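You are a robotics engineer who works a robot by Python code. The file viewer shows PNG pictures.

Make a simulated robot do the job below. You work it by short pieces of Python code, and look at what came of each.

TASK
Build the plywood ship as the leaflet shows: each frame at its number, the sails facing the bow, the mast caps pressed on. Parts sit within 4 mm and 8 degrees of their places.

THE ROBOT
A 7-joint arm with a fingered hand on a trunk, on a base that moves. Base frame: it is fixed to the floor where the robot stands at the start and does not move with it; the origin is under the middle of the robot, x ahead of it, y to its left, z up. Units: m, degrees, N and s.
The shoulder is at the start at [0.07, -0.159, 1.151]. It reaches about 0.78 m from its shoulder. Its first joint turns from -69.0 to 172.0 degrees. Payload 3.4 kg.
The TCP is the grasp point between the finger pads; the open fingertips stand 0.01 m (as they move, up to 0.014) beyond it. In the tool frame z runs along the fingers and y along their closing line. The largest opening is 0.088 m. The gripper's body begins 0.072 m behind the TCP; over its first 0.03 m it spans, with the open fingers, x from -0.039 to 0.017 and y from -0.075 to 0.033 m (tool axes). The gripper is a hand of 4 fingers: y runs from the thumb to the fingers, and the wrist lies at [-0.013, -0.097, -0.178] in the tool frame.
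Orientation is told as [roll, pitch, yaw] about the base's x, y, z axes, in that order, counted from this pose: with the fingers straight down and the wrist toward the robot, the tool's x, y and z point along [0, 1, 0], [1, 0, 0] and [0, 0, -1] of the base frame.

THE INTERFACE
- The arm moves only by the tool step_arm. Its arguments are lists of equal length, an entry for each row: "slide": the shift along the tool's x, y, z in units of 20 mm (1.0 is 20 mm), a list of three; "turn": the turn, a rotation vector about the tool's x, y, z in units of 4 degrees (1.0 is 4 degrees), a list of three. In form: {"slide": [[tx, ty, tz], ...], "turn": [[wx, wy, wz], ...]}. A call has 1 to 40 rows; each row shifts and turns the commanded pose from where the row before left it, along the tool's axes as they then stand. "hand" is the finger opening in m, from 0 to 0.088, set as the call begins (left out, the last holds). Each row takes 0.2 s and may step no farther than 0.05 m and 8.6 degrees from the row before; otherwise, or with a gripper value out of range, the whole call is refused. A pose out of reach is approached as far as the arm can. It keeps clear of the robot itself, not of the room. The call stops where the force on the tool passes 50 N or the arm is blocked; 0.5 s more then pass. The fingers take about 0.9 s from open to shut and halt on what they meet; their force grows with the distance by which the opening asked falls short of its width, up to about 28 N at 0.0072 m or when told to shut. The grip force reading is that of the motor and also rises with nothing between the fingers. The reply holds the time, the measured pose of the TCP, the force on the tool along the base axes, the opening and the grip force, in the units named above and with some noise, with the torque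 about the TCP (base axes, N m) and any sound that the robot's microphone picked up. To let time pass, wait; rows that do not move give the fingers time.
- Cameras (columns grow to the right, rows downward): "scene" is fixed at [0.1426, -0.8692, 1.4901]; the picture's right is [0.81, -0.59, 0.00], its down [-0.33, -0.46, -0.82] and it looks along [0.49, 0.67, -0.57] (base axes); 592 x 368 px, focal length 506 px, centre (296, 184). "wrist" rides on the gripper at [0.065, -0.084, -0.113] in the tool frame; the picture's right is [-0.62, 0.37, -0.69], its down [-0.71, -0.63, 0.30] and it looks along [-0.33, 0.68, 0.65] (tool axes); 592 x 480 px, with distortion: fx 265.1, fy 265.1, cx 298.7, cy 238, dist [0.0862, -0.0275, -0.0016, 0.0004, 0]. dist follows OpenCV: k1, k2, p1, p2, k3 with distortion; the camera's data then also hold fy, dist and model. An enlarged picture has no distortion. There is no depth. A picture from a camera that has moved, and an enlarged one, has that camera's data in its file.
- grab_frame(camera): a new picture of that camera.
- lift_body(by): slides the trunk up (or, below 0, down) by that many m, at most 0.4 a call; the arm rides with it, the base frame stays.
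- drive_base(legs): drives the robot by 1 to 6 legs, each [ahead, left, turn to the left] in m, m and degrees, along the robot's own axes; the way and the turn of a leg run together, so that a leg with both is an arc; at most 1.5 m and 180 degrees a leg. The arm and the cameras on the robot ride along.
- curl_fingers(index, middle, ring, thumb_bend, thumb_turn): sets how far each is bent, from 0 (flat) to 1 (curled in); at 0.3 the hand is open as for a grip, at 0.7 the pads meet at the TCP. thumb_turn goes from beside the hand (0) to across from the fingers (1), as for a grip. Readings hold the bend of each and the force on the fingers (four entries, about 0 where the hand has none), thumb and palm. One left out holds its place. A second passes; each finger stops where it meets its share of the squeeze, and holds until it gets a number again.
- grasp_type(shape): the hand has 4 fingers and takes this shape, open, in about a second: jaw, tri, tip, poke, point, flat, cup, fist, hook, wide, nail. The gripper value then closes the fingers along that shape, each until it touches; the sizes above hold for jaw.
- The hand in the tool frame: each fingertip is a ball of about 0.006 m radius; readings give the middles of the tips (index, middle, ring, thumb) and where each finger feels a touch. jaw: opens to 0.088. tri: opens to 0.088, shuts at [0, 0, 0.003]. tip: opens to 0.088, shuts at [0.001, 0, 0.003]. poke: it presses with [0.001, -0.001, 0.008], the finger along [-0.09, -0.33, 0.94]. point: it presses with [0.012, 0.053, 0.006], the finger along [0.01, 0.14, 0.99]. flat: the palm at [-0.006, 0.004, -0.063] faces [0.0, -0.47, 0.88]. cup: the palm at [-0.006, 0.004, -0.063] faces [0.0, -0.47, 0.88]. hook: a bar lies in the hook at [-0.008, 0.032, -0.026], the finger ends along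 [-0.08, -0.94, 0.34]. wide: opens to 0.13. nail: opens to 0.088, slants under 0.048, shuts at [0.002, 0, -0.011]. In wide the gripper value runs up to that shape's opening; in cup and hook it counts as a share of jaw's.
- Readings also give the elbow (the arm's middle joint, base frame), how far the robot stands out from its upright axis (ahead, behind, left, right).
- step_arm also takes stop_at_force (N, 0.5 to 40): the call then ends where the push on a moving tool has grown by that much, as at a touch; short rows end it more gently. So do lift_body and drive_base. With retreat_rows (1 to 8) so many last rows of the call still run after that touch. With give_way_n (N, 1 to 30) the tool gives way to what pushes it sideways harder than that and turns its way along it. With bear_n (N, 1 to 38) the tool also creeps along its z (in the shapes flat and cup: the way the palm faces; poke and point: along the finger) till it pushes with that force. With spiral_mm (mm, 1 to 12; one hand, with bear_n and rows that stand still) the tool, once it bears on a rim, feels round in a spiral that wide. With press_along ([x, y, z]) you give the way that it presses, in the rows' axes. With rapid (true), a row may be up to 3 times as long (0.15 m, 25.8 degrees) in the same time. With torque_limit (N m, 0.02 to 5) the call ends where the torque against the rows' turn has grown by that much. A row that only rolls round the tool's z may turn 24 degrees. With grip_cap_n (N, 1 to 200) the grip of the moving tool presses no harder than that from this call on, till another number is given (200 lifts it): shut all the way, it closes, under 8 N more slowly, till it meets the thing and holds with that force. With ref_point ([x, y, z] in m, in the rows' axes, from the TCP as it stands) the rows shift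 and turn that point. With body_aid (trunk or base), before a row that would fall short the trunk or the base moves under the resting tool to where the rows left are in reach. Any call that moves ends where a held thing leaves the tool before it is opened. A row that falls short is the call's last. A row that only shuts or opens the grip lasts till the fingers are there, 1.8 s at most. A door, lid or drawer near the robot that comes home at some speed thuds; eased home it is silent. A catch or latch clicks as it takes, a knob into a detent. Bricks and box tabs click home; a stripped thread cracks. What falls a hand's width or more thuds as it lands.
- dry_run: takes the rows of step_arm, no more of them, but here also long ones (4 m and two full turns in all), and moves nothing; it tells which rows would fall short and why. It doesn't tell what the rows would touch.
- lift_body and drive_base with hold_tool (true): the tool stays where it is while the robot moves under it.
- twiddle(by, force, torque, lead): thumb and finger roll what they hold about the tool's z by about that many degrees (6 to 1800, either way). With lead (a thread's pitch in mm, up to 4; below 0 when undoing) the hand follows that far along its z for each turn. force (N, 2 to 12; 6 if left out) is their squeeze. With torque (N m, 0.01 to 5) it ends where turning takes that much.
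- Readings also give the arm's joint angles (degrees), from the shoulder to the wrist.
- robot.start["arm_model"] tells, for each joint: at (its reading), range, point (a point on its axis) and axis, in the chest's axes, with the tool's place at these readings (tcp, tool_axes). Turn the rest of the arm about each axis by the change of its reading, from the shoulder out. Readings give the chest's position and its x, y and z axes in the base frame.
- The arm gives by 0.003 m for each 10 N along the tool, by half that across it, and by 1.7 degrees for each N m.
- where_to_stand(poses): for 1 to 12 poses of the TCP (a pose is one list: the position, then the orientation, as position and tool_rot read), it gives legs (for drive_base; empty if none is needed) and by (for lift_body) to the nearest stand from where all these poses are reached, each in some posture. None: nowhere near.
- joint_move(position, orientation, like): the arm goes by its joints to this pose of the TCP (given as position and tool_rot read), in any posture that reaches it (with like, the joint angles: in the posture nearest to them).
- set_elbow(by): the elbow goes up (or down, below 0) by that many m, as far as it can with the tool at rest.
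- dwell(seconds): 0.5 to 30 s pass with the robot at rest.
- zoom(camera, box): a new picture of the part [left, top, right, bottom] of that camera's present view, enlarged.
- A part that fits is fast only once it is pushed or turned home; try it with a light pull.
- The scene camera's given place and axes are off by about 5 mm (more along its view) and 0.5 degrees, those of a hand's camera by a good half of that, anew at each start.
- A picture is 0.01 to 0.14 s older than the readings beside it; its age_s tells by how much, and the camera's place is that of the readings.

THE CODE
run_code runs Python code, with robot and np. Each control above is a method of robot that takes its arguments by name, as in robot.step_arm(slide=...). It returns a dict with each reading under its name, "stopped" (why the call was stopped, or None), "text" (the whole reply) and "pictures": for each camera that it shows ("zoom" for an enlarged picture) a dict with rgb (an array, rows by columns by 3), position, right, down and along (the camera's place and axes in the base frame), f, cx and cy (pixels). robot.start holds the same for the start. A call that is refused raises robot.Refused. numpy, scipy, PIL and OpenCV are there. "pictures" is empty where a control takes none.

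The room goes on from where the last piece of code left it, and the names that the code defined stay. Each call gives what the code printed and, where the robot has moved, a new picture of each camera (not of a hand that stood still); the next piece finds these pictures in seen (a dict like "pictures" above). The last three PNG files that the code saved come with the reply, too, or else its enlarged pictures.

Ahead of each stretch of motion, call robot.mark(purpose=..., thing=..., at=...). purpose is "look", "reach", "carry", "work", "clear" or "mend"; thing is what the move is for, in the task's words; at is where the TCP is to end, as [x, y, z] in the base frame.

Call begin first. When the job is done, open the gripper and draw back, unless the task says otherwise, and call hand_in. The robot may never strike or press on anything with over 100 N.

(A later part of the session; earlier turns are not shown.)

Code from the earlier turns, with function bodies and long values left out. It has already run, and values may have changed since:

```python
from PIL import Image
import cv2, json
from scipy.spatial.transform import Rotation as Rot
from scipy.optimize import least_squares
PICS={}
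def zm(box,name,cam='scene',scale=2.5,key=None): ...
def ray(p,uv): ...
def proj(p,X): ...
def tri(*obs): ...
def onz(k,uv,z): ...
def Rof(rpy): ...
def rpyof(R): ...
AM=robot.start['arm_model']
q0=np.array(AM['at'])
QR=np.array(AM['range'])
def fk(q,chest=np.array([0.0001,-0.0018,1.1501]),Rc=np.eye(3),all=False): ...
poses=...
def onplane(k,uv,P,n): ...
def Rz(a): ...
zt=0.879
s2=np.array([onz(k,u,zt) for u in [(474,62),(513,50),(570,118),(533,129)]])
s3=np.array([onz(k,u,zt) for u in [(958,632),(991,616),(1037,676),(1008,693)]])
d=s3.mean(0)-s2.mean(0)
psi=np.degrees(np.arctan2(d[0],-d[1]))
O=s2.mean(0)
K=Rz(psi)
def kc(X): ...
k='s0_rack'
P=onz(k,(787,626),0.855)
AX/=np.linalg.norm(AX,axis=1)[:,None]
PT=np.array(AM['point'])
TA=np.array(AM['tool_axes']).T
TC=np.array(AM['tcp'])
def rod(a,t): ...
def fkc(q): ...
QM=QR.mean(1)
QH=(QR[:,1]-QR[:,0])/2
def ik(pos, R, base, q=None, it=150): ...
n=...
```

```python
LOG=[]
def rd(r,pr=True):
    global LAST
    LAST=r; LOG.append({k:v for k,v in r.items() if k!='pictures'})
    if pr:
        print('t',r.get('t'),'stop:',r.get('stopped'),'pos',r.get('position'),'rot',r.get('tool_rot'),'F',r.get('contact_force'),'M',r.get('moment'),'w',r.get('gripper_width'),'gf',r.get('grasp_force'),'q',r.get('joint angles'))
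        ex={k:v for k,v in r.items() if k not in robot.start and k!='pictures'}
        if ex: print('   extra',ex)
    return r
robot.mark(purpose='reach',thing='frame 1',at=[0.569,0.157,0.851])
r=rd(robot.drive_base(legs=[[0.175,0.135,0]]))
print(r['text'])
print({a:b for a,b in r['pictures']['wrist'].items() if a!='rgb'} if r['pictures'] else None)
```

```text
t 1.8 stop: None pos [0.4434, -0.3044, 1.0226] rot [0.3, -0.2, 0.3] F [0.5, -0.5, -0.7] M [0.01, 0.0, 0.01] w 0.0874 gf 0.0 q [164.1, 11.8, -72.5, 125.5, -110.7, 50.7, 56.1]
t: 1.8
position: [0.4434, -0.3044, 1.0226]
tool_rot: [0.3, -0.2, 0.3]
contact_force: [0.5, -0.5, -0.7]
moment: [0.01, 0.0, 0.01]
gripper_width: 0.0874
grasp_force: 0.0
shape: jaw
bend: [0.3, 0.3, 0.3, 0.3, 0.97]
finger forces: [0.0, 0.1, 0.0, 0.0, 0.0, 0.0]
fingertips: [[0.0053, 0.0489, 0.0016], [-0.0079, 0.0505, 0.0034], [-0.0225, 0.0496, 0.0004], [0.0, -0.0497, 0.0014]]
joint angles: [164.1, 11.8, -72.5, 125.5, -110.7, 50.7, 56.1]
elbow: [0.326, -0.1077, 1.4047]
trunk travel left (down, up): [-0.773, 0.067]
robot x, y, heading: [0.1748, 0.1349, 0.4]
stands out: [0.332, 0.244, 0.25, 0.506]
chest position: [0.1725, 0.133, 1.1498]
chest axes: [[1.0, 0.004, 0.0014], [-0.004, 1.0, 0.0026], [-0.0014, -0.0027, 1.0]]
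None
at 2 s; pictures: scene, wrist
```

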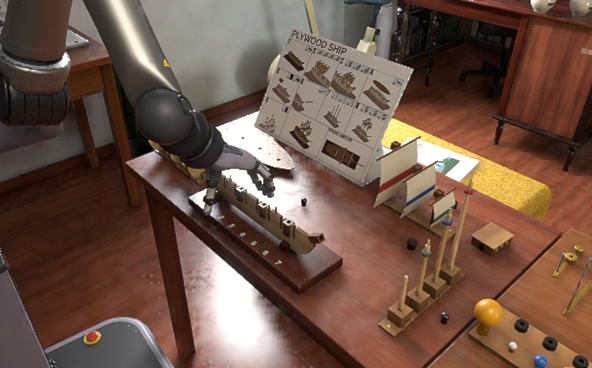

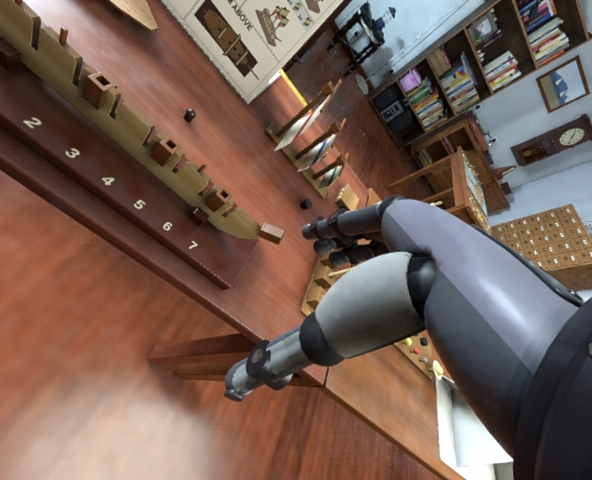

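```python
from scipy import ndimage as ndi
STOPS={}
def stop(key):
    g=robot.grab_frame(camera='wrist')['pictures']['wrist']
    STOPS[key]=dict(cam=dict(g),rd=dict(LOG[-1]) if LOG else None); global CUR; CUR=key
    return g
def pix(g,X):
    d=np.array(X)-g['position']; x=d@g['right']/(d@g['along']); y=d@g['down']/(d@g['along'])
    if 'dist' in g:
        k1,k2,p1,p2,k3=g['dist']; r2=x*x+y*y; rr=1+k1*r2+k2*r2*r2
        x,y=x*rr+2*p1*x*y+p2*(r2+2*x*x),y*rr+p1*(r2+2*y*y)+2*p2*x*y
    return np.array([g['cx']+g['f']*x,g['cy']+g['f']*y])
def zat(X,half,cam='wrist',key=None,name=None,scale=2):
    g=STOPS[CUR]['cam'] if cam=='wrist' else PICS['s0']
    H,W=g['rgb'].shape[:2]; c=pix(g,X); hw=half; hh=half*H/W
    if not(-5<c[0]<W+5 and -5<c[1]<H+5): return None
    c=np.clip(c,[hw,hh],[W-hw,H-hh])
    r=robot.zoom(camera=cam,box=[float(c[0]-hw),float(c[1]-hh),float(c[0]+hw),float(c[1]+hh)])
    p=dict(r['pictures']['zoom']);p['scale']=scale;p['cam']=cam;p['stop']=CUR if cam=='wrist' else 'scene'
    if key: PICS[key]=p
    if name: show(p,name)
    return p
def show(p,name,segs=None,pts=None,gain=None):
    s=p['scale']; a=p['rgb']
    if gain: a=(255*(a/255.)**gain).astype(np.uint8)
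    im=cv2.resize(a,None,fx=s,fy=s,interpolation=cv2.INTER_CUBIC)
    if segs is not None:
        for a,b in segs:
            A=proj(p,a)-0.5;B=proj(p,b)-0.5
            cv2.line(im,tuple((A*16).astype(int)),tuple((B*16).astype(int)),(0,255,255),1,cv2.LINE_AA,4)
    if pts is not None:
        for a in pts: cv2.drawMarker(im,tuple((proj(p,a)-0.5).round().astype(int)),(0,255,0),cv2.MARKER_CROSS,14,1)
    Image.fromarray(im).save(name+'.png')
def rect(p,O,ex,ey,hx,hy,res=0.0001):
    xs=np.arange(-hx,hx+res/2,res);ys=np.arange(hy,-hy-res/2,-res)
    X=np.array(O)+xs[None,:,None]*np.array(ex)+ys[:,None,None]*np.array(ey)
    uv=proj(p,X)/p.get('scale',1)-0.5
    return cv2.remap(p['rgb'],uv[...,0].astype(np.float32),uv[...,1].astype(np.float32),cv2.INTER_CUBIC),X
def blob(p,X0,dark,half=0.012,near=0.005,thr=0.5):
    im,X=rect(p,X0,K[:,0],K[:,1],half,half,0.0001)
    g=cv2.GaussianBlur(im.astype(np.float32).mean(2),(0,0),1.0)
    h=g.shape[0]//2; n=int(near/0.0001); c=g[h-n:h+n,h-n:h+n]
    if dark:
        lo=np.percentile(c,25);hi=np.percentile(g[h-70:h+70,h-70:h+70],75); m=g<lo+(hi-lo)*thr
    else:
        lo=np.median(g);hi=np.percentile(g,97); m=g>lo+(hi-lo)*thr
    m=ndi.binary_opening(m,iterations=2)
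    L,nn=ndi.label(m); cnt=np.bincount(L[h-n:h+n,h-n:h+n].ravel());cnt[0]=0
    m=L==cnt.argmax()
    if dark: m=ndi.binary_fill_holes(m)
    C=X[m].mean(0); out=im.copy(); out[m^ndi.binary_erosion(m)]=(0,255,0)
    return proj(p,C),C,m.sum()*0.01,out
def montage(ims,name,n=5):
    h=max(i.shape[0] for i in ims);w=max(i.shape[1] for i in ims)
    M=np.zeros((h*((len(ims)+n-1)//n),w*min(n,len(ims)),3),np.uint8)
    for i,a in enumerate(ims): M[(i//n)*h:(i//n)*h+a.shape[0],(i%n)*w:(i%n)*w+a.shape[1]]=a
    Image.fromarray(M).save(name+'.png')
OBS=[]  # (name,pic,uv)
PT3={'sock2':O.copy()}
PT3['sock1']=O+K[:,1]*0.0734;PT3['sock3']=O-K[:,1]*0.0734
for i in range(2,8): PT3['n%d'%i]=np.array([0.5201,-0.1668,0.816])-K[:,1]*0.0367*(i-4)+np.array([-0.002,-0.002,0])
def autofeat(names,cam='wrist',name='m',half=49):
    ims=[];res={}
    for n in names:
        p=zat(PT3[n],half,cam)
        if p is None: continue
        pc=corr(p) if 'corr' in globals() else p
        uv,C,area,out=blob(pc,PT3[n],n.startswith('sock'),near=0.003 if n.startswith('sock') else 0.005)
        cv2.putText(out,n,(2,15),0,0.5,(255,255,0));ims.append(out); res[n]=(n,p,uv); print(n,C,round(area,1),((C-PT3[n])*1000).round(1))
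    montage(ims,name); return res
stop('w1')
f1=autofeat(list(PT3))
for k in ['w0_keel','w0_mast','w0_slots']: PICS[k]['stop']='w0'
for k in PICS:
    if k.startswith('s0'): PICS[k]['stop']='scene'
g=STOPS['w1']['cam']; print(g['position']-Rof(LAST['tool_rot'])@[0.065,-0.084,-0.113],LAST['position'])
p=zm([200,60,400,260],'b','wrist',key='w1_mast',scale=2); p['stop']='w1'
```

```text
sock2 [ 0.5572 -0.1818  0.879 ] 246.2 [-6.5  0.7  0. ]
sock1 [ 0.551  -0.1105  0.879 ] 302.0 [-5.6 -0.9  0. ]
sock3 [ 0.5641 -0.2524  0.879 ] 185.6 [-6.7  3.2  0. ]
n2 [ 0.5171 -0.089   0.816 ] 41.0 [ 6.1  6.7 -0. ]
n3 [ 0.5204 -0.1265  0.816 ] 35.0 [ 5.9  5.8 -0. ]
n4 [ 0.5247 -0.1626  0.816 ] 43.4 [ 6.6  6.2 -0. ]
n5 [ 0.528  -0.1987  0.816 ] 43.3 [ 6.3  6.6 -0. ]
n6 [ 0.5316 -0.2352  0.816 ] 47.2 [ 6.4  6.6 -0. ]
n7 [ 0.5284 -0.2787  0.816 ] 554.2 [-0.3 -0.3 -0. ]
[ 0.443  -0.3033  1.021 ] [0.4434, -0.3044, 1.0226]
at 2 s; pictures: m.png, b.png
```

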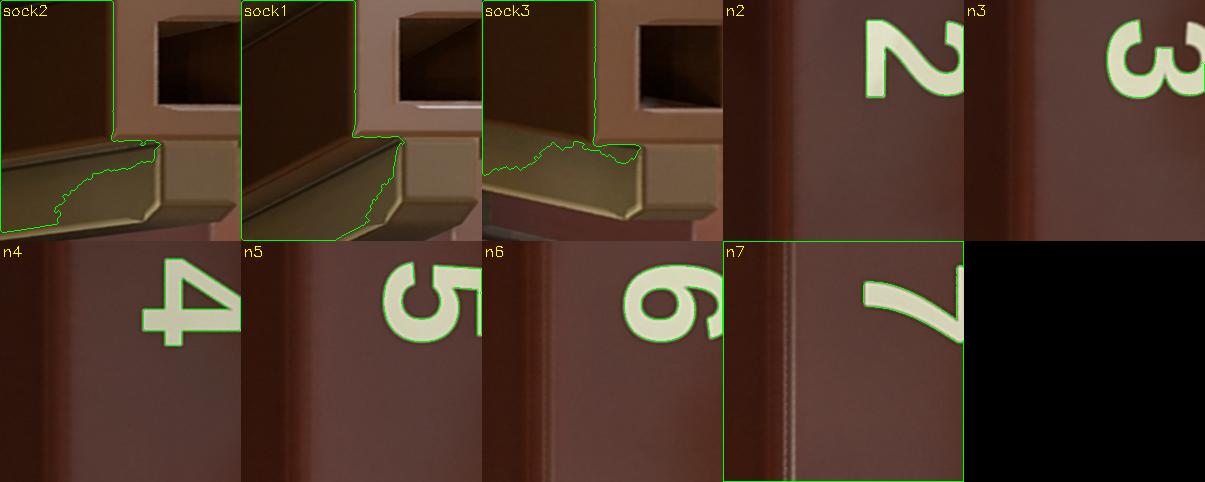

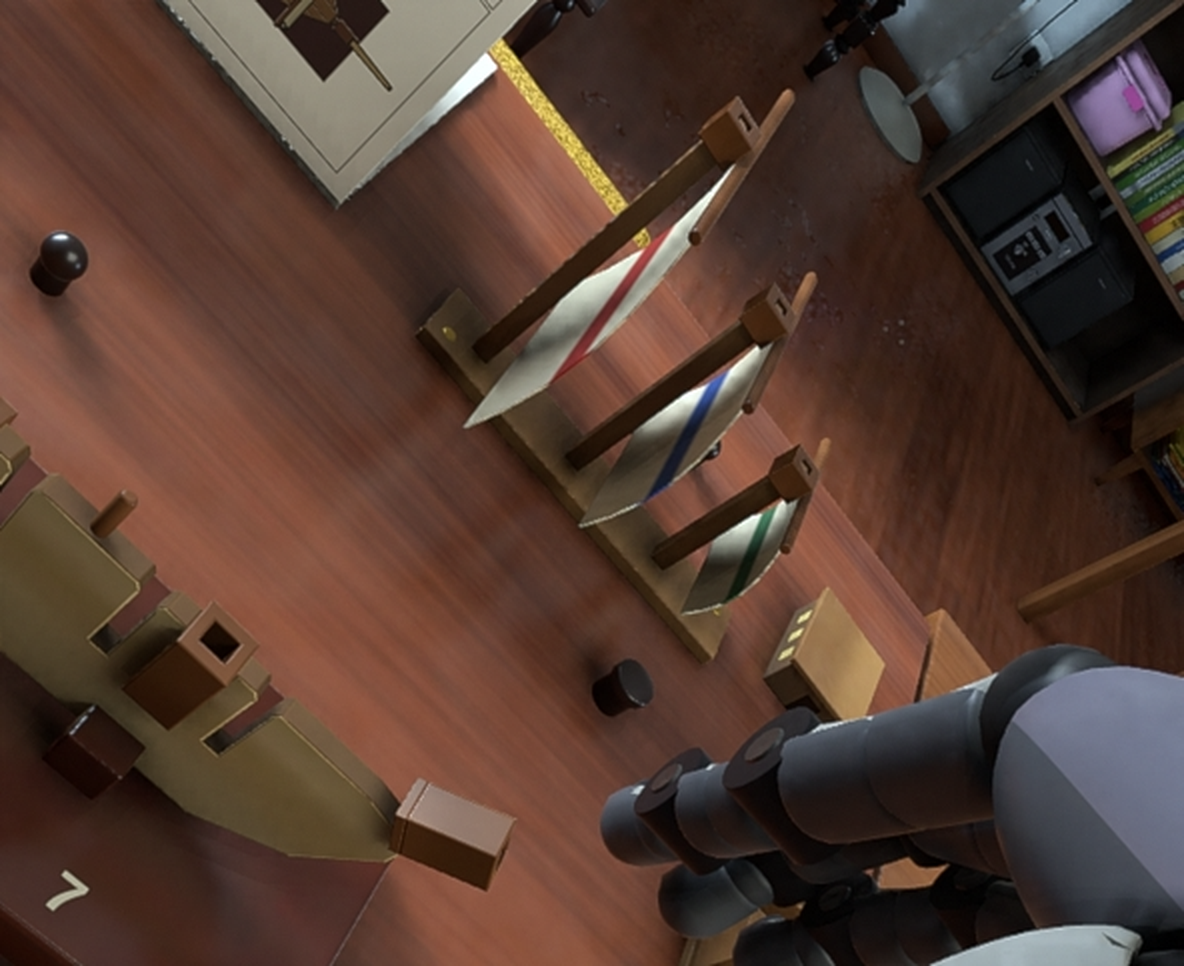

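```python
def blobs(p,guess,name=None,ims=None):
    res=[]
    for n,X0 in guess.items():
        uv,C,area,out=blob(corr(p) if 'corr' in globals() else p,X0,n.startswith('sock'),near=0.003 if n.startswith('sock') else 0.005)
        cv2.putText(out,n,(2,15),0,0.5,(255,255,0)); ims.append(cv2.resize(out,None,fx=0.6,fy=0.6,interpolation=cv2.INTER_AREA)); res.append((n,p,uv))
    return res
ims=[];OBS=[]
for n in PT3:
    X0=PT3[n]+[0.008,0.006,0]
    OBS+=blobs(zat(X0,49),{n:X0},ims=ims)
OBS+=blobs(PICS['w0_slots'],{n:PT3[n] for n in['sock2','sock3']},ims=ims)
OBS+=blobs(PICS['w0_keel'],{n:onz('w0_keel',u,0.816) for n,u in dict(n3=(280,131),n4=(445,303),n5=(597,461),n6=(738,608),n7=(872,740)).items()},ims=ims)
OBS+=blobs(PICS['s0_keel'],{n:onz('s0_keel',u,0.816) for n,u in dict(n3=(512,447),n4=(588,508),n5=(664,568),n6=(745,632),n7=(830,697)).items()},ims=ims)
OBS+=blobs(PICS['s0_keel'],{n:onz('s0_keel',u,0.879) for n,u in dict(sock1=(580,192),sock2=(734,301),sock3=(903,420)).items()},ims=ims)
montage(ims,'m',8)
for n in PT3:
    o=[(p,uv) for m,p,uv in OBS if m==n and p['cam']=='wrist']
    if len(o)>1: print(n,*tri(*o))
```

```text
sock2 [ 0.5815 -0.1732  0.8668] [np.float64(0.2), np.float64(0.2)]
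sock3 [ 0.5884 -0.25    0.8672] [np.float64(0.04), np.float64(0.04)]
n3 [ 0.5298 -0.1208  0.8007] [np.float64(0.38), np.float64(0.38)]
n4 [ 0.5334 -0.1592  0.8007] [np.float64(0.34), np.float64(0.34)]
n5 [ 0.5373 -0.1969  0.8008] [np.float64(0.26), np.float64(0.26)]
n6 [ 0.5406 -0.2352  0.8009] [np.float64(0.2), np.float64(0.2)]
n7 [ 0.5456 -0.2736  0.8012] [np.float64(0.1), np.float64(0.1)]
at 2 s; pictures: m.png
```

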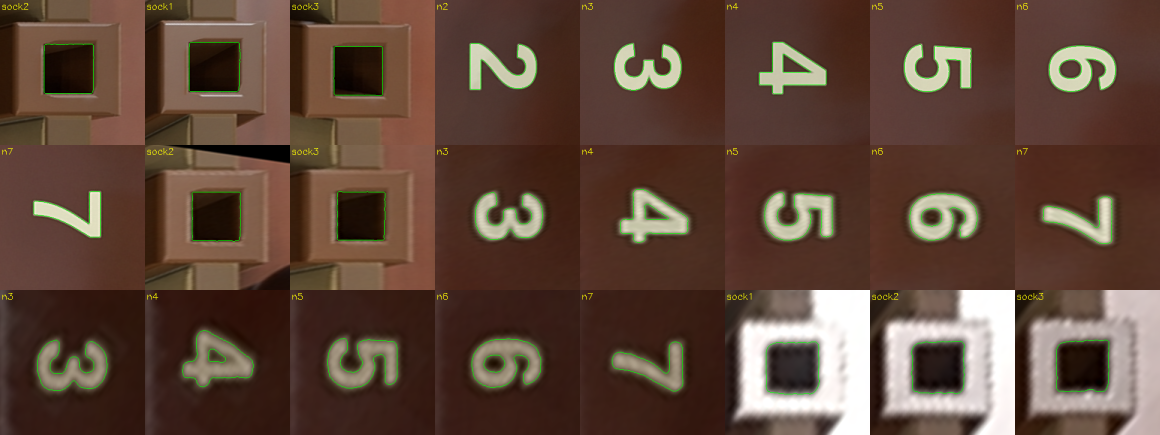

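```python
MOUNT=[]
def camR(g): 
    M=np.array([g['right'],g['down'],g['along']]).T; U,_,Vt=np.linalg.svd(M); return U@Vt
def addmount(r,g):
    R=Rof(r['tool_rot']); MOUNT.append((R.T@camR(g),R.T@(g['position']-np.array(r['position']))))
addmount(robot.start,robot.start['pictures']['wrist']); addmount(LOG[-1],STOPS['w1']['cam'])
def mount():
    return Rot.from_matrix(np.array([m[0] for m in MOUNT])).mean().as_matrix(), np.array([0.065,-0.084,-0.113])
def toolpose(g=None):
    if g is None: g=robot.grab_frame(camera='wrist')['pictures']['wrist']
    Rm,tm=mount(); R=camR(g)@Rm.T; return g['position']-R@tm,R
def rows(p0,R0_,path):
    sl=[];tu=[];p=np.array(p0);R=R0_
    for pp,RR in path:
        sl.append((R.T@(pp-p)/0.02).tolist()); tu.append((np.degrees(Rot.from_matrix(R.T@RR).as_rotvec())/4).tolist()); p=pp;R=RR
    return sl,tu
def plan(p0,Ra,wps,v=0.03,w=6.0,blend=0.02,nmin=1):
    # polyline through wps [(pos,R)], corners rounded, eased ends
    P=[np.array(p0)]+[np.array(a,float) for a,_ in wps]; Rs=[Ra]
    for _,b in wps: Rs.append(Rs[-1] if b is None else b)
    cost=[max(np.linalg.norm(P[i+1]-P[i])/v,np.degrees(Rot.from_matrix(Rs[i].T@Rs[i+1]).magnitude())/w,1e-6) for i in range(len(wps))]
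    T=np.r_[0,np.cumsum(cost)]
    def at(t):
        t=min(max(t,0),T[-1]);i=min(np.searchsorted(T,t,'right')-1,len(cost)-1);u=(t-T[i])/cost[i]
        return P[i]+(P[i+1]-P[i])*u,Rs[i]@Rot.from_rotvec(Rot.from_matrix(Rs[i].T@Rs[i+1]).as_rotvec()*u).as_matrix()
    n=max(nmin,int(np.ceil(T[-1]))+(2 if T[-1]>2.5 else 0))
    sp=np.ones(n)
    if n>=5: sp[[0,-1]]=0.35;sp[[1,-2]]=0.7
    ts=np.cumsum(sp)/sp.sum()*T[-1]; out=[]
    for t in ts:
        b=min(blend/v,t,T[-1]-t)
        out.append((np.mean([at(t+k*b)[0] for k in(-1,-.5,0,.5,1)],0),at(t)[1]))
    return out
NS=[1]
def after(r,pr=True):
    rd(r,pr); NS[0]+=1; g=stop('w%d'%NS[0]); addmount(r,g); p,R=toolpose(g); STOPS[CUR]['stand']=STAND
    STOPS[CUR]['p']=p;STOPS[CUR]['R']=R
    if pr: print('   ',CUR,'cam-tcp',p,rpyof(R).round(2))
    return r
def go(wps,hand=None,v=0.03,w=6.0,blend=0.02,dry=False,nmin=1,tail=0,**kw):
    p,R=toolpose(); path=plan(p,R,wps,v,w,blend,nmin); sl,tu=rows(p,R,path)
    sl+=[[0,0,0]]*tail;tu+=[[0,0,0]]*tail
    if dry: print(len(sl),robot.dry_run(slide=sl,turn=tu)['text']); return
    if hand is not None: kw['hand']=hand
    return after(robot.step_arm(slide=sl,turn=tu,**kw))
STAND='A'; STOPS['w1']['stand']='A'; STOPS['w0']=dict(cam=robot.start['pictures']['wrist'],stand='0')
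go([([0.56,-0.20,0.985],Rof([0,0,60])),([0.58,0.0,0.95],Rof([0,0,95.5])),([0.58,0.17,0.88],None)],dry=True)
go([([0.56,-0.20,0.985],Rof([0,0,60]))],hand=0.018)
```

```text
25 every row is in reach
fingertips at the last pose, as now bent (base frame): [[0.573, 0.22, 0.877], [0.586, 0.223, 0.876], [0.6, 0.224, 0.879], [0.587, 0.122, 0.878]]
t 5.6 stop: None pos [0.5634, -0.1977, 0.9862] rot [0.2, 0.3, 59.9] F [0.4, -0.3, 0.5] M [0.0, -0.01, 0.0] w 0.0167 gf 0.1 q [142.7, 8.9, -47.5, 107.5, -118.8, 71.5, 36.3]
   extra {"joints allow a turn about the tool's z of": [310.0, -140.0]}
    w2 cam-tcp [ 0.5623 -0.1979  0.9864] [ 0.36  0.34 59.84]
at 6 s; pictures: scene, wrist
```

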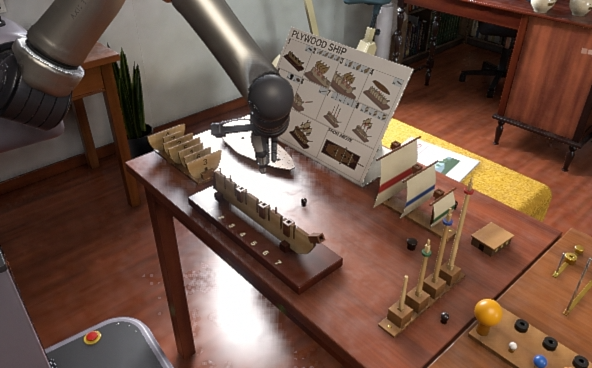

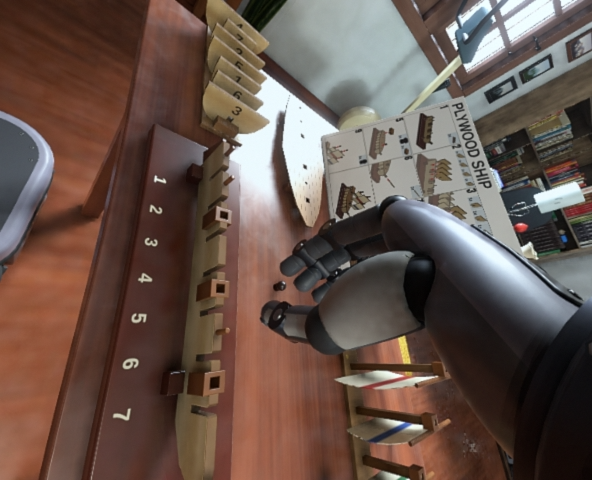

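```python
for n in PT3:
    o=[(p,uv) for m,p,uv in OBS if m==n and p['cam']=='wrist']
    PT3[n]=tri(*o)[0] if len(o)>1 else onz(*o[0],0.867 if 'sock' in n else 0.8008)
PT3['n1']=PT3['n2']*2-PT3['n3']
ims=[];new=[]
for n in PT3: new+=blobs(zat(PT3[n],49),{n:PT3[n]},ims=ims)
montage(ims,'m',8)
for n,p,uv in new: print(n,((onz(p,uv,PT3[n][2])-PT3[n])*1000).round(1))
p=zat([0.585,0.19,0.83],75,key='w2_rack',name='b')
p=zat([0.575,-0.28,1.0],60,cam='scene',key='s2_hand',name='c')
```

```text
sock2 [ 0.8 -0.6  0. ]
sock1 [ 1.2 -0.3  0. ]
sock3 [ 1. -1.  0.]
n2 [ 1.  -0.4  0. ]
n3 [ 0.7 -0.3  0. ]
n4 [ 0.7 -0.5  0. ]
n5 [ 0.7 -0.7  0. ]
n6 [ 0.7 -0.8  0. ]
n7 [ 0.8 -1.1  0. ]
n1 [ 1.3 -1.1  0. ]
at 6 s; pictures: m.png, b.png, c.png
```

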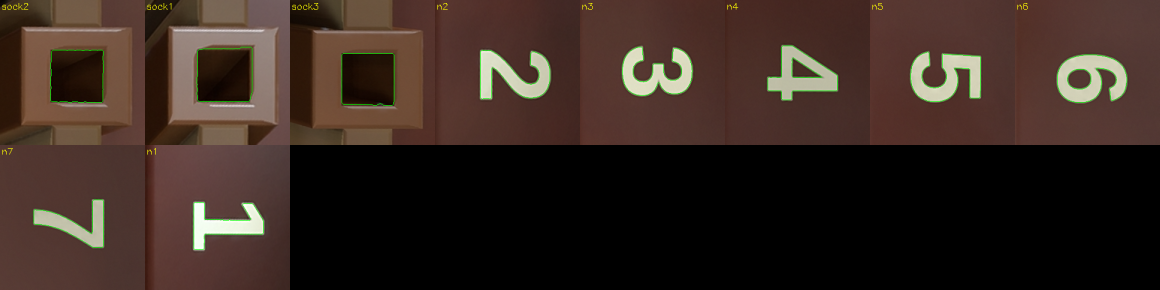

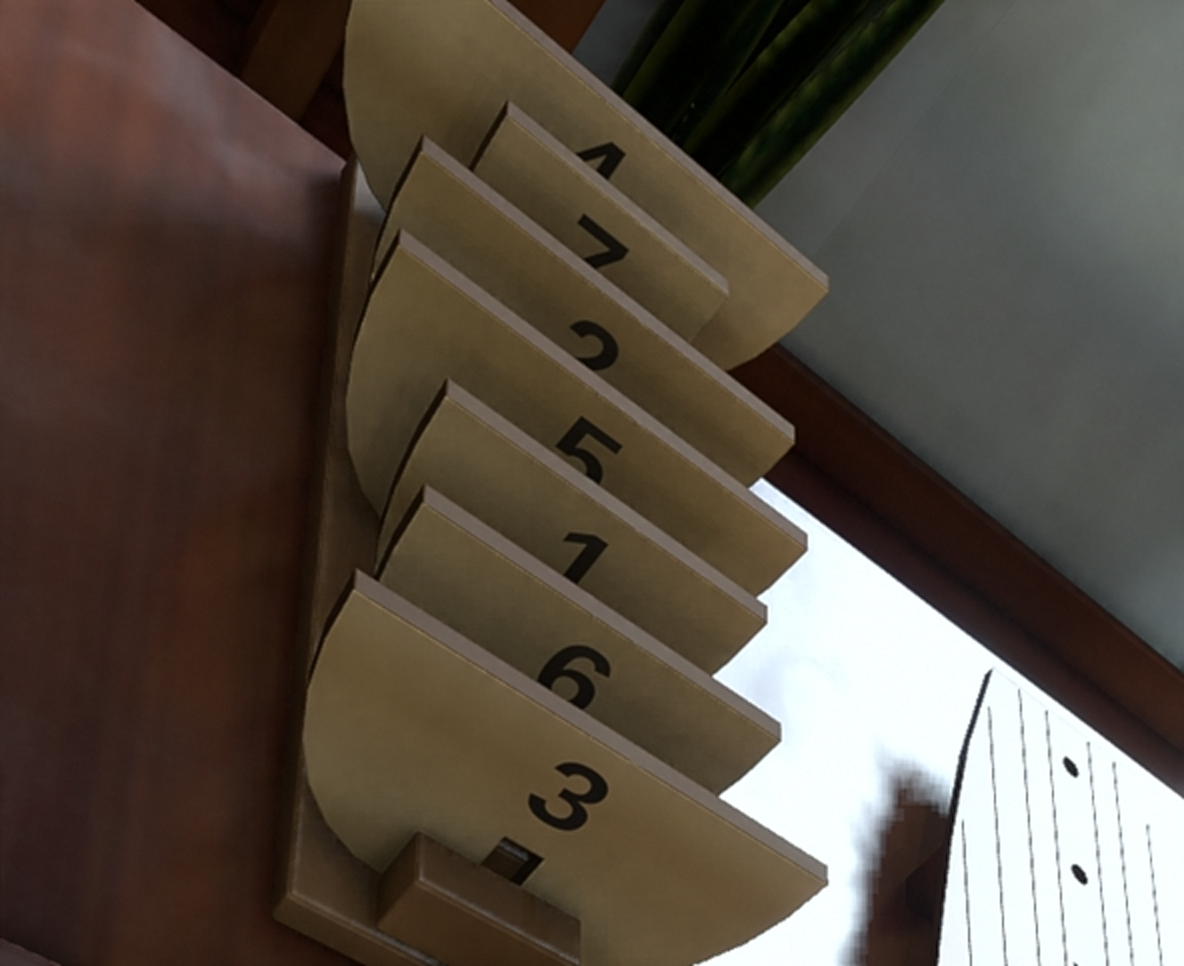

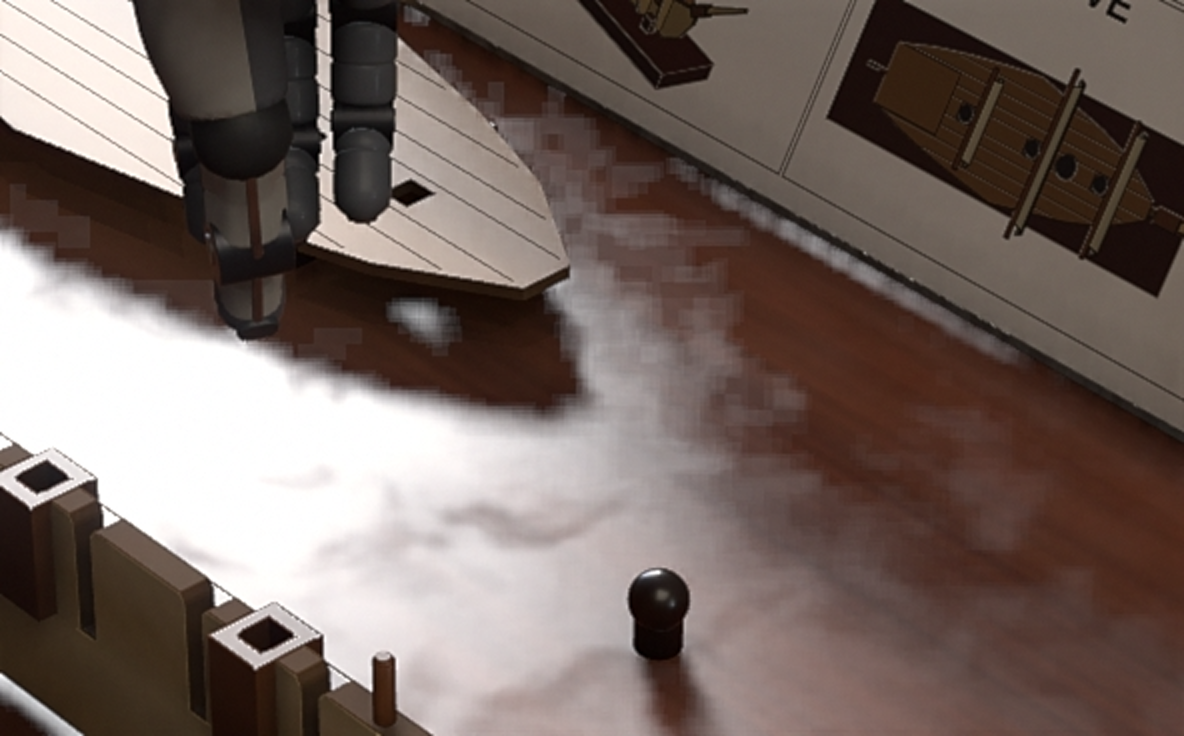

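```python
OBS+=new
def ob(pic,**kw):
    p=PICS[pic] if isinstance(pic,str) else pic
    for n,uv in kw.items(): OBS.append((n,p,np.array(uv,float)))
ob('w2_rack',f4b=(828,292),f7a=(509,116),f7b=(727,295),f2a=(424,150),f2b=(795,441),f5a=(400,245),f5b=(807,549),f1a=(447,395),f1b=(767,622),f6a=(424,503),f6b=(780,741),f3a=(355,588),f3b=(828,884),dh1=(1070,767),dh2=(1079,874))
ob('s0_rack',f4a=(230,243),f4b=(748,57),f7a=(448,254),f7b=(703,162),f2a=(452,345),f2b=(870,189),f5a=(524,416),f5b=(972,244),f1a=(667,460),f1b=(1014,324),f6a=(745,532),f6b=(1121,383),f3a=(787,626),f3b=(1271,426))
ob('s0_deck',dh1=(252,200),dh2=(371,272))
ob('s0_mast',screw=(454,791),bsp=(572,437),cap3=(845,718),capstan=(614,186),roofF=(1176,51),roofR=(1336,146),screw2=(889,114),gtop=(732,178))
ob('w0_mast',screw=(505,1108),bsp=(744,941),cap3=(666,1068),capstan=(510,636),roofF=(720,619),roofR=(782,706),screw2=(600,611),gtop=(893,792),rtop=(1134,530),btop=(1016,660),gblock=(684,410),bblock=(652,214),cap2=(592,456),screw3=(317,275))
ob('s0_sail',rtop=(1047,386),btop=(891,615),gblock=(806,487),bblock=(646,303),rblock=(490,133))
ob('w1_mast',capstan=(635,683),roofF=(829,588),roofR=(885,664),gblock=(806,467),bblock=(781,305),rblock=(745,123),screw3=(449,334),cap1=(63,256))
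ob('s0_keel',cap1=(1005,275));ob('w0_slots',cap1=(680,170))
CAL=dict(scene=np.zeros(6),mount=np.zeros(6),stops={})
def corr(p,C=None,own=True):
    C=C or CAL; q=dict(p); R=camR(p); pos=np.array(p['position'],float)
    if p.get('cam','scene')=='scene': e=C['scene']; pos=pos+R@e[:3]; R=R@Rot.from_rotvec(e[3:]).as_matrix()
    else:
        e=C['mount']; pos=pos+R@e[:3]; R=R@Rot.from_rotvec(e[3:]).as_matrix()
        e=C['stops'].get(p.get('stop')) if own else None
        if e is not None: pos=pos+e[:3]; R=Rot.from_rotvec(e[3:]).as_matrix()@R
    q['position']=pos;q['right'],q['down'],q['along']=R.T; q['cam']='done'; return q
_corr=corr
def corr(p,C=None,own=True): return p if p.get('cam')=='done' else _corr(p,C,own)
LEVEL=[['n%d'%i for i in range(1,8)],['sock1','sock2','sock3'],['f%d%s'%(i,s) for i in range(1,8) for s in 'ab'],['dh1','dh2','dh3','ds1','ds2','ds3'],['cap1','cap2','cap3'],['roofF','roofR','roofN','roofL']]
def BA(sp=0.0004,sr=0.08,pr=True):
    global CAL
    from collections import Counter
    cnt=Counter(n for n,p,u in set((n,p['stop'],0) for n,p,u in OBS)); lv=set(sum(LEVEL,[]))
    names=[n for n in cnt if cnt[n]>1 or (n in lv and any(cnt[m]>1 for L in LEVEL if n in L for m in L))]
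    st=sorted(set(p['stop'] for n,p,u in OBS if p['cam']=='wrist'))
    for n in names:
        if n not in PT3:
            o=[(corr(p),u) for m,p,u in OBS if m==n]; PT3[n]=tri(*o)[0] if cnt[n]>1 else onz(*o[0],0.84)
    x0=np.r_[CAL['scene'],CAL['mount'],np.concatenate([CAL['stops'].get(s,np.zeros(6)) for s in st]),np.concatenate([PT3[n] for n in names])]
    ob_=[(n,p,u) for n,p,u in OBS if n in names]
    ni=np.array([names.index(n) for n,p,u in ob_]); si=np.array([st.index(p['stop']) if p['cam']=='wrist' else len(st) for n,p,u in ob_]); isw=si<len(st)
    Rc=np.array([camR(p) for n,p,u in ob_]);Pc=np.array([p['position'] for n,p,u in ob_])
    xy=np.array([[(u[0]/p['scale']-p['cx'])/p['f'],(u[1]/p['scale']-p['cy'])/p['f']] for n,p,u in ob_])
    sig=np.array([max(0.8/p['f'],0.0006 if p['cam']=='wrist' else 0.0003) for n,p,u in ob_])
    def f(x):
        S_=x[12:12+6*len(st)].reshape(-1,6);X=x[12+6*len(st):].reshape(-1,3);S2=np.vstack([S_,np.zeros(6)])
        E=np.where(isw[:,None],x[6:12],x[:6])
        pos=Pc+np.einsum('nij,nj->ni',Rc,E[:,:3])+S2[si,:3]
        R=Rot.from_rotvec(S2[si,3:]).as_matrix()@Rc@Rot.from_rotvec(E[:,3:]).as_matrix()
        d=np.einsum('nji,nj->ni',R,X[ni]-pos)
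        r=(d[:,:2]/d[:,2:]-xy)/sig[:,None]; r=r/(1+(r**2).sum(1,keepdims=True)/9)**0.25
        out=[r.ravel(),x[:3]/[.005,.005,.01],x[3:6]/np.radians(.5),x[6:9]/.003,x[9:12]/np.radians(.3),(S_[:,:3]/sp).ravel(),(S_[:,3:]/np.radians(sr)).ravel()]
        for L in LEVEL:
            z=np.array([X[names.index(n),2] for n in L if n in names])
            if len(z)>1: out.append((z-z.mean())/0.00015)
        return np.concatenate(out)
    s=least_squares(f,x0,x_scale=0.001); x=s.x
    CAL=dict(scene=x[:6],mount=x[6:12],stops={k:x[12+6*i:18+6*i] for i,k in enumerate(st)})
    for n,X in zip(names,x[12+6*len(st):].reshape(-1,3)): PT3[n]=X
    cov=np.linalg.inv(s.jac.T@s.jac);sd=np.sqrt(np.diag(cov));u6=np.r_[[1000]*3,[57.3]*3]
    if pr:
        print('scene',(x[:6]*u6).round(2),'mount',(x[6:12]*u6).round(2),'sd',(sd[6:12]*u6).round(2))
        for k in st[-6:]: print(k,(CAL['stops'][k]*u6).round(2))
        r=s.fun[:2*len(ob_)].reshape(-1,2);print('rms',r.std().round(2),[(n,p['stop'],a.round(1)) for (n,p,u),a in zip(ob_,r) if np.abs(a).max()>2.5])
    return names
names=BA()
for n in names: print(n,PT3[n])
```

```text
scene [-0.28  2.29 -4.43  0.08  0.41 -0.06] mount [ 0.4  -1.77  0.53  0.37 -0.02 -0.12] sd [1.96 1.22 1.93 0.13 0.12 0.12]
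w0 [-0.    0.12  0.25  0.02 -0.06 -0.04]
w1 [ 0.03 -0.12  0.09  0.03  0.06 -0.01]
w2 [-0.01  0.01 -0.34 -0.01 -0.04  0.07]
rms 0.35 []
f6b [0.6248 0.141  0.8435]
dh1 [0.7427 0.2726 0.8024]
roofF [ 0.9884 -0.4396  0.8059]
cap3 [ 0.7099 -0.5468  0.7955]
btop [ 0.7447 -0.489   0.9825]
f4b [0.626  0.2923 0.8435]
sock2 [ 0.58   -0.1715  0.8716]
n3 [ 0.5292 -0.1196  0.8057]
screw3 [ 0.8715 -0.2192  0.7915]
f2b [0.6212 0.232  0.8435]
n4 [ 0.533  -0.1576  0.8057]
capstan [ 0.808  -0.3778  0.8004]
n1 [ 0.521  -0.0434  0.8057]
rblock [ 0.885  -0.2337  0.9417]
gblock [ 0.8967 -0.3565  0.8791]
bsp [ 0.6453 -0.4991  0.8921]
f7a [0.5477 0.2548 0.8434]
f5a [0.5337 0.1928 0.8435]
dh2 [0.7465 0.235  0.8024]
n6 [ 0.5406 -0.2328  0.8057]
screw [ 0.6204 -0.5014  0.7876]
cap2 [ 0.9918 -0.3399  0.7955]
sock3 [ 0.5877 -0.2473  0.8716]
roofR [ 0.9896 -0.4944  0.8059]
f1b [0.6191 0.1711 0.8435]
bblock [ 0.8915 -0.2944  0.9118]
n7 [ 0.5459 -0.2709  0.8057]
n2 [ 0.5251 -0.0813  0.8057]
cap1 [ 0.7164 -0.1275  0.7955]
n5 [ 0.5371 -0.1949  0.8057]
gtop [ 0.695  -0.4939  0.9423]
f6a [0.5477 0.1337 0.8435]
screw2 [ 0.9107 -0.3968  0.7907]
rtop [ 0.7946 -0.4836  1.0222]
f1a [0.5476 0.1641 0.8435]
sock1 [ 0.5725 -0.0956  0.8716]
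f5b [0.6269 0.2019 0.8435]
f4a [0.5166 0.2821 0.8435]
f2a [0.5339 0.2236 0.8435]
f3b [0.639  0.1124 0.8435]
f3a [0.5398 0.1027 0.8435]
f7b [0.6006 0.2596 0.8435]
at 6 s; pictures: none, as the robot has not moved
```

```python
PSI=5.7;K=Rz(PSI);nv,sv,zv=K.T
RF=Rof([0,0,90+PSI])
def fcen(i): return (PT3['f%da'%i]+PT3['f%db'%i])/2+sv*0.0025
c=fcen(1);print(c)
go([(c+[0,-0.06,0.06],RF),(c+[0,0,0.022],RF)],hand=0.018,v=0.035)
p=zat(c+[0,0.03,0],100,key='w3_rack',name='a')
```

```text
[0.5831 0.1701 0.8435]
t 9.0 stop: None pos [0.5817, 0.1709, 0.8643] rot [0.1, 0.1, 95.8] F [0.0, -0.2, 0.3] M [0.0, -0.01, 0.01] w 0.0167 gf 0.1 q [129.5, -11.1, 10.0, 106.6, -110.1, 38.4, 36.6]
   extra {"joints allow a turn about the tool's z of": [20.0, -50.0]}
    w3 cam-tcp [0.5828 0.1702 0.8662] [ 0.13 -0.04 95.77]
at 9 s; pictures: scene, wrist, a.png
```

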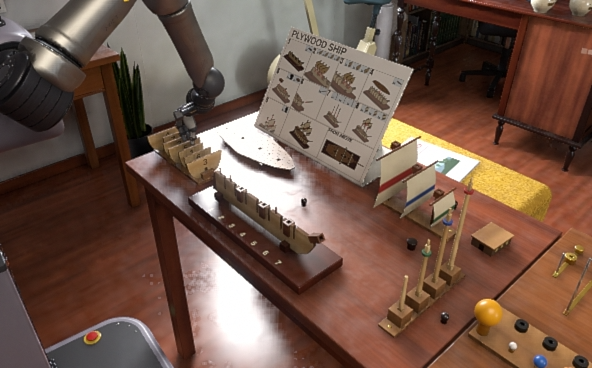

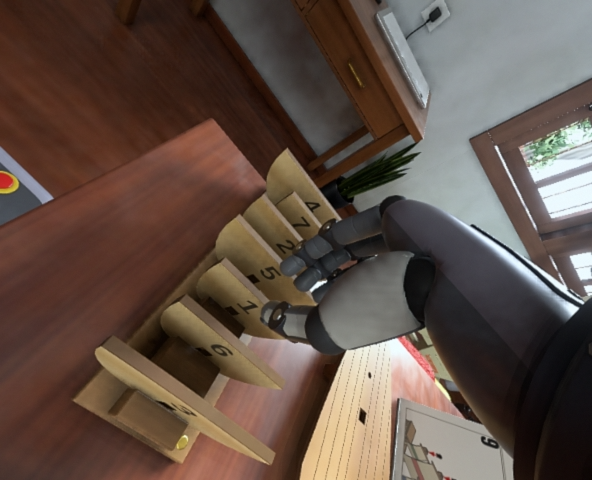

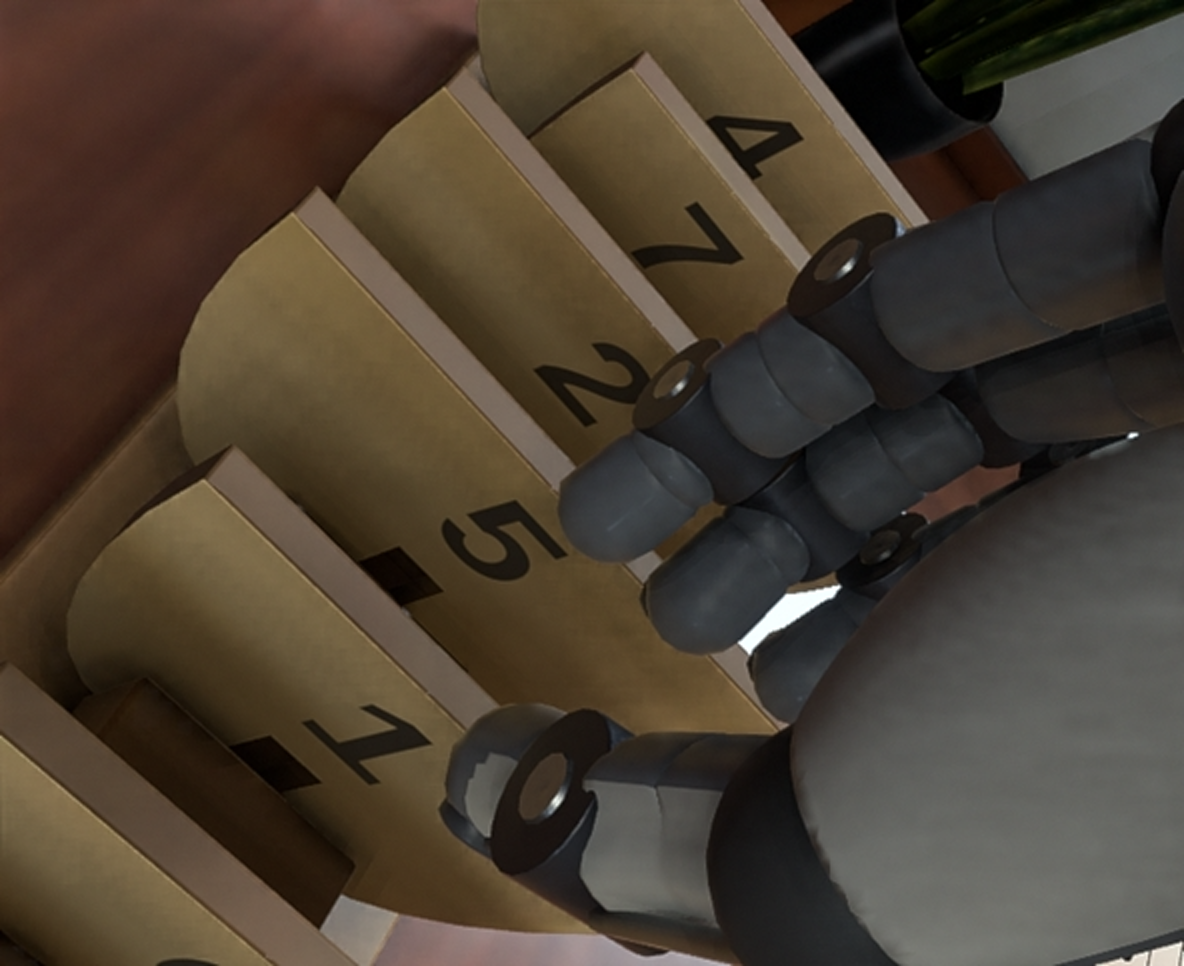

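```python
print(LAST['fingertips'],LAST['bend'])
ob('w3_rack',f1a=(205,478),f5a=(298,213),f2a=(446,86),f7a=(632,66))
p=zat(fcen(3)+sv*0.012,125,key='w3_rack2',name='a')
p=zat(fcen(1)+[0,0,0.03],49,cam='scene',key='s3',name='b')
st=STOPS[CUR]
tips=[st['p']+st['R']@np.array(t) for t in LAST['fingertips']]
for k in ['w3_rack','s3']:
    q=corr(PICS[k]); print(k,[proj(q,t).round(0) for t in tips],[round(q['f']*2*0.006/((t-q['position'])@q['along']),0) for t in tips])
print([ (n,proj(corr(PICS['w3_rack']),PT3[n]).round(0)) for n in ['f1a','f5a','f2a','f7a']])
```

```text
[[0.0049, 0.0149, 0.0043], [-0.0083, 0.0154, 0.0034], [-0.0227, 0.016, -0.0003], [-0.0009, -0.0145, 0.0029]] [0.61, 0.62, 0.61, 0.62, 1.0]
w3_rack [array([594., 515.]), array([681., 595.]), array([790., 674.]), array([514., 784.])] [np.float64(58.0), np.float64(57.0), np.float64(56.0), np.float64(66.0)]
s3 [array([498., 395.]), array([551., 370.]), array([606., 331.]), array([599., 433.])] [np.float64(29.0), np.float64(29.0), np.float64(29.0), np.float64(29.0)]
[('f1a', array([193., 470.])), ('f5a', array([281., 209.])), ('f2a', array([436.,  85.])), ('f7a', array([620.,  67.]))]
at 9 s; pictures: a.png, b.png
```

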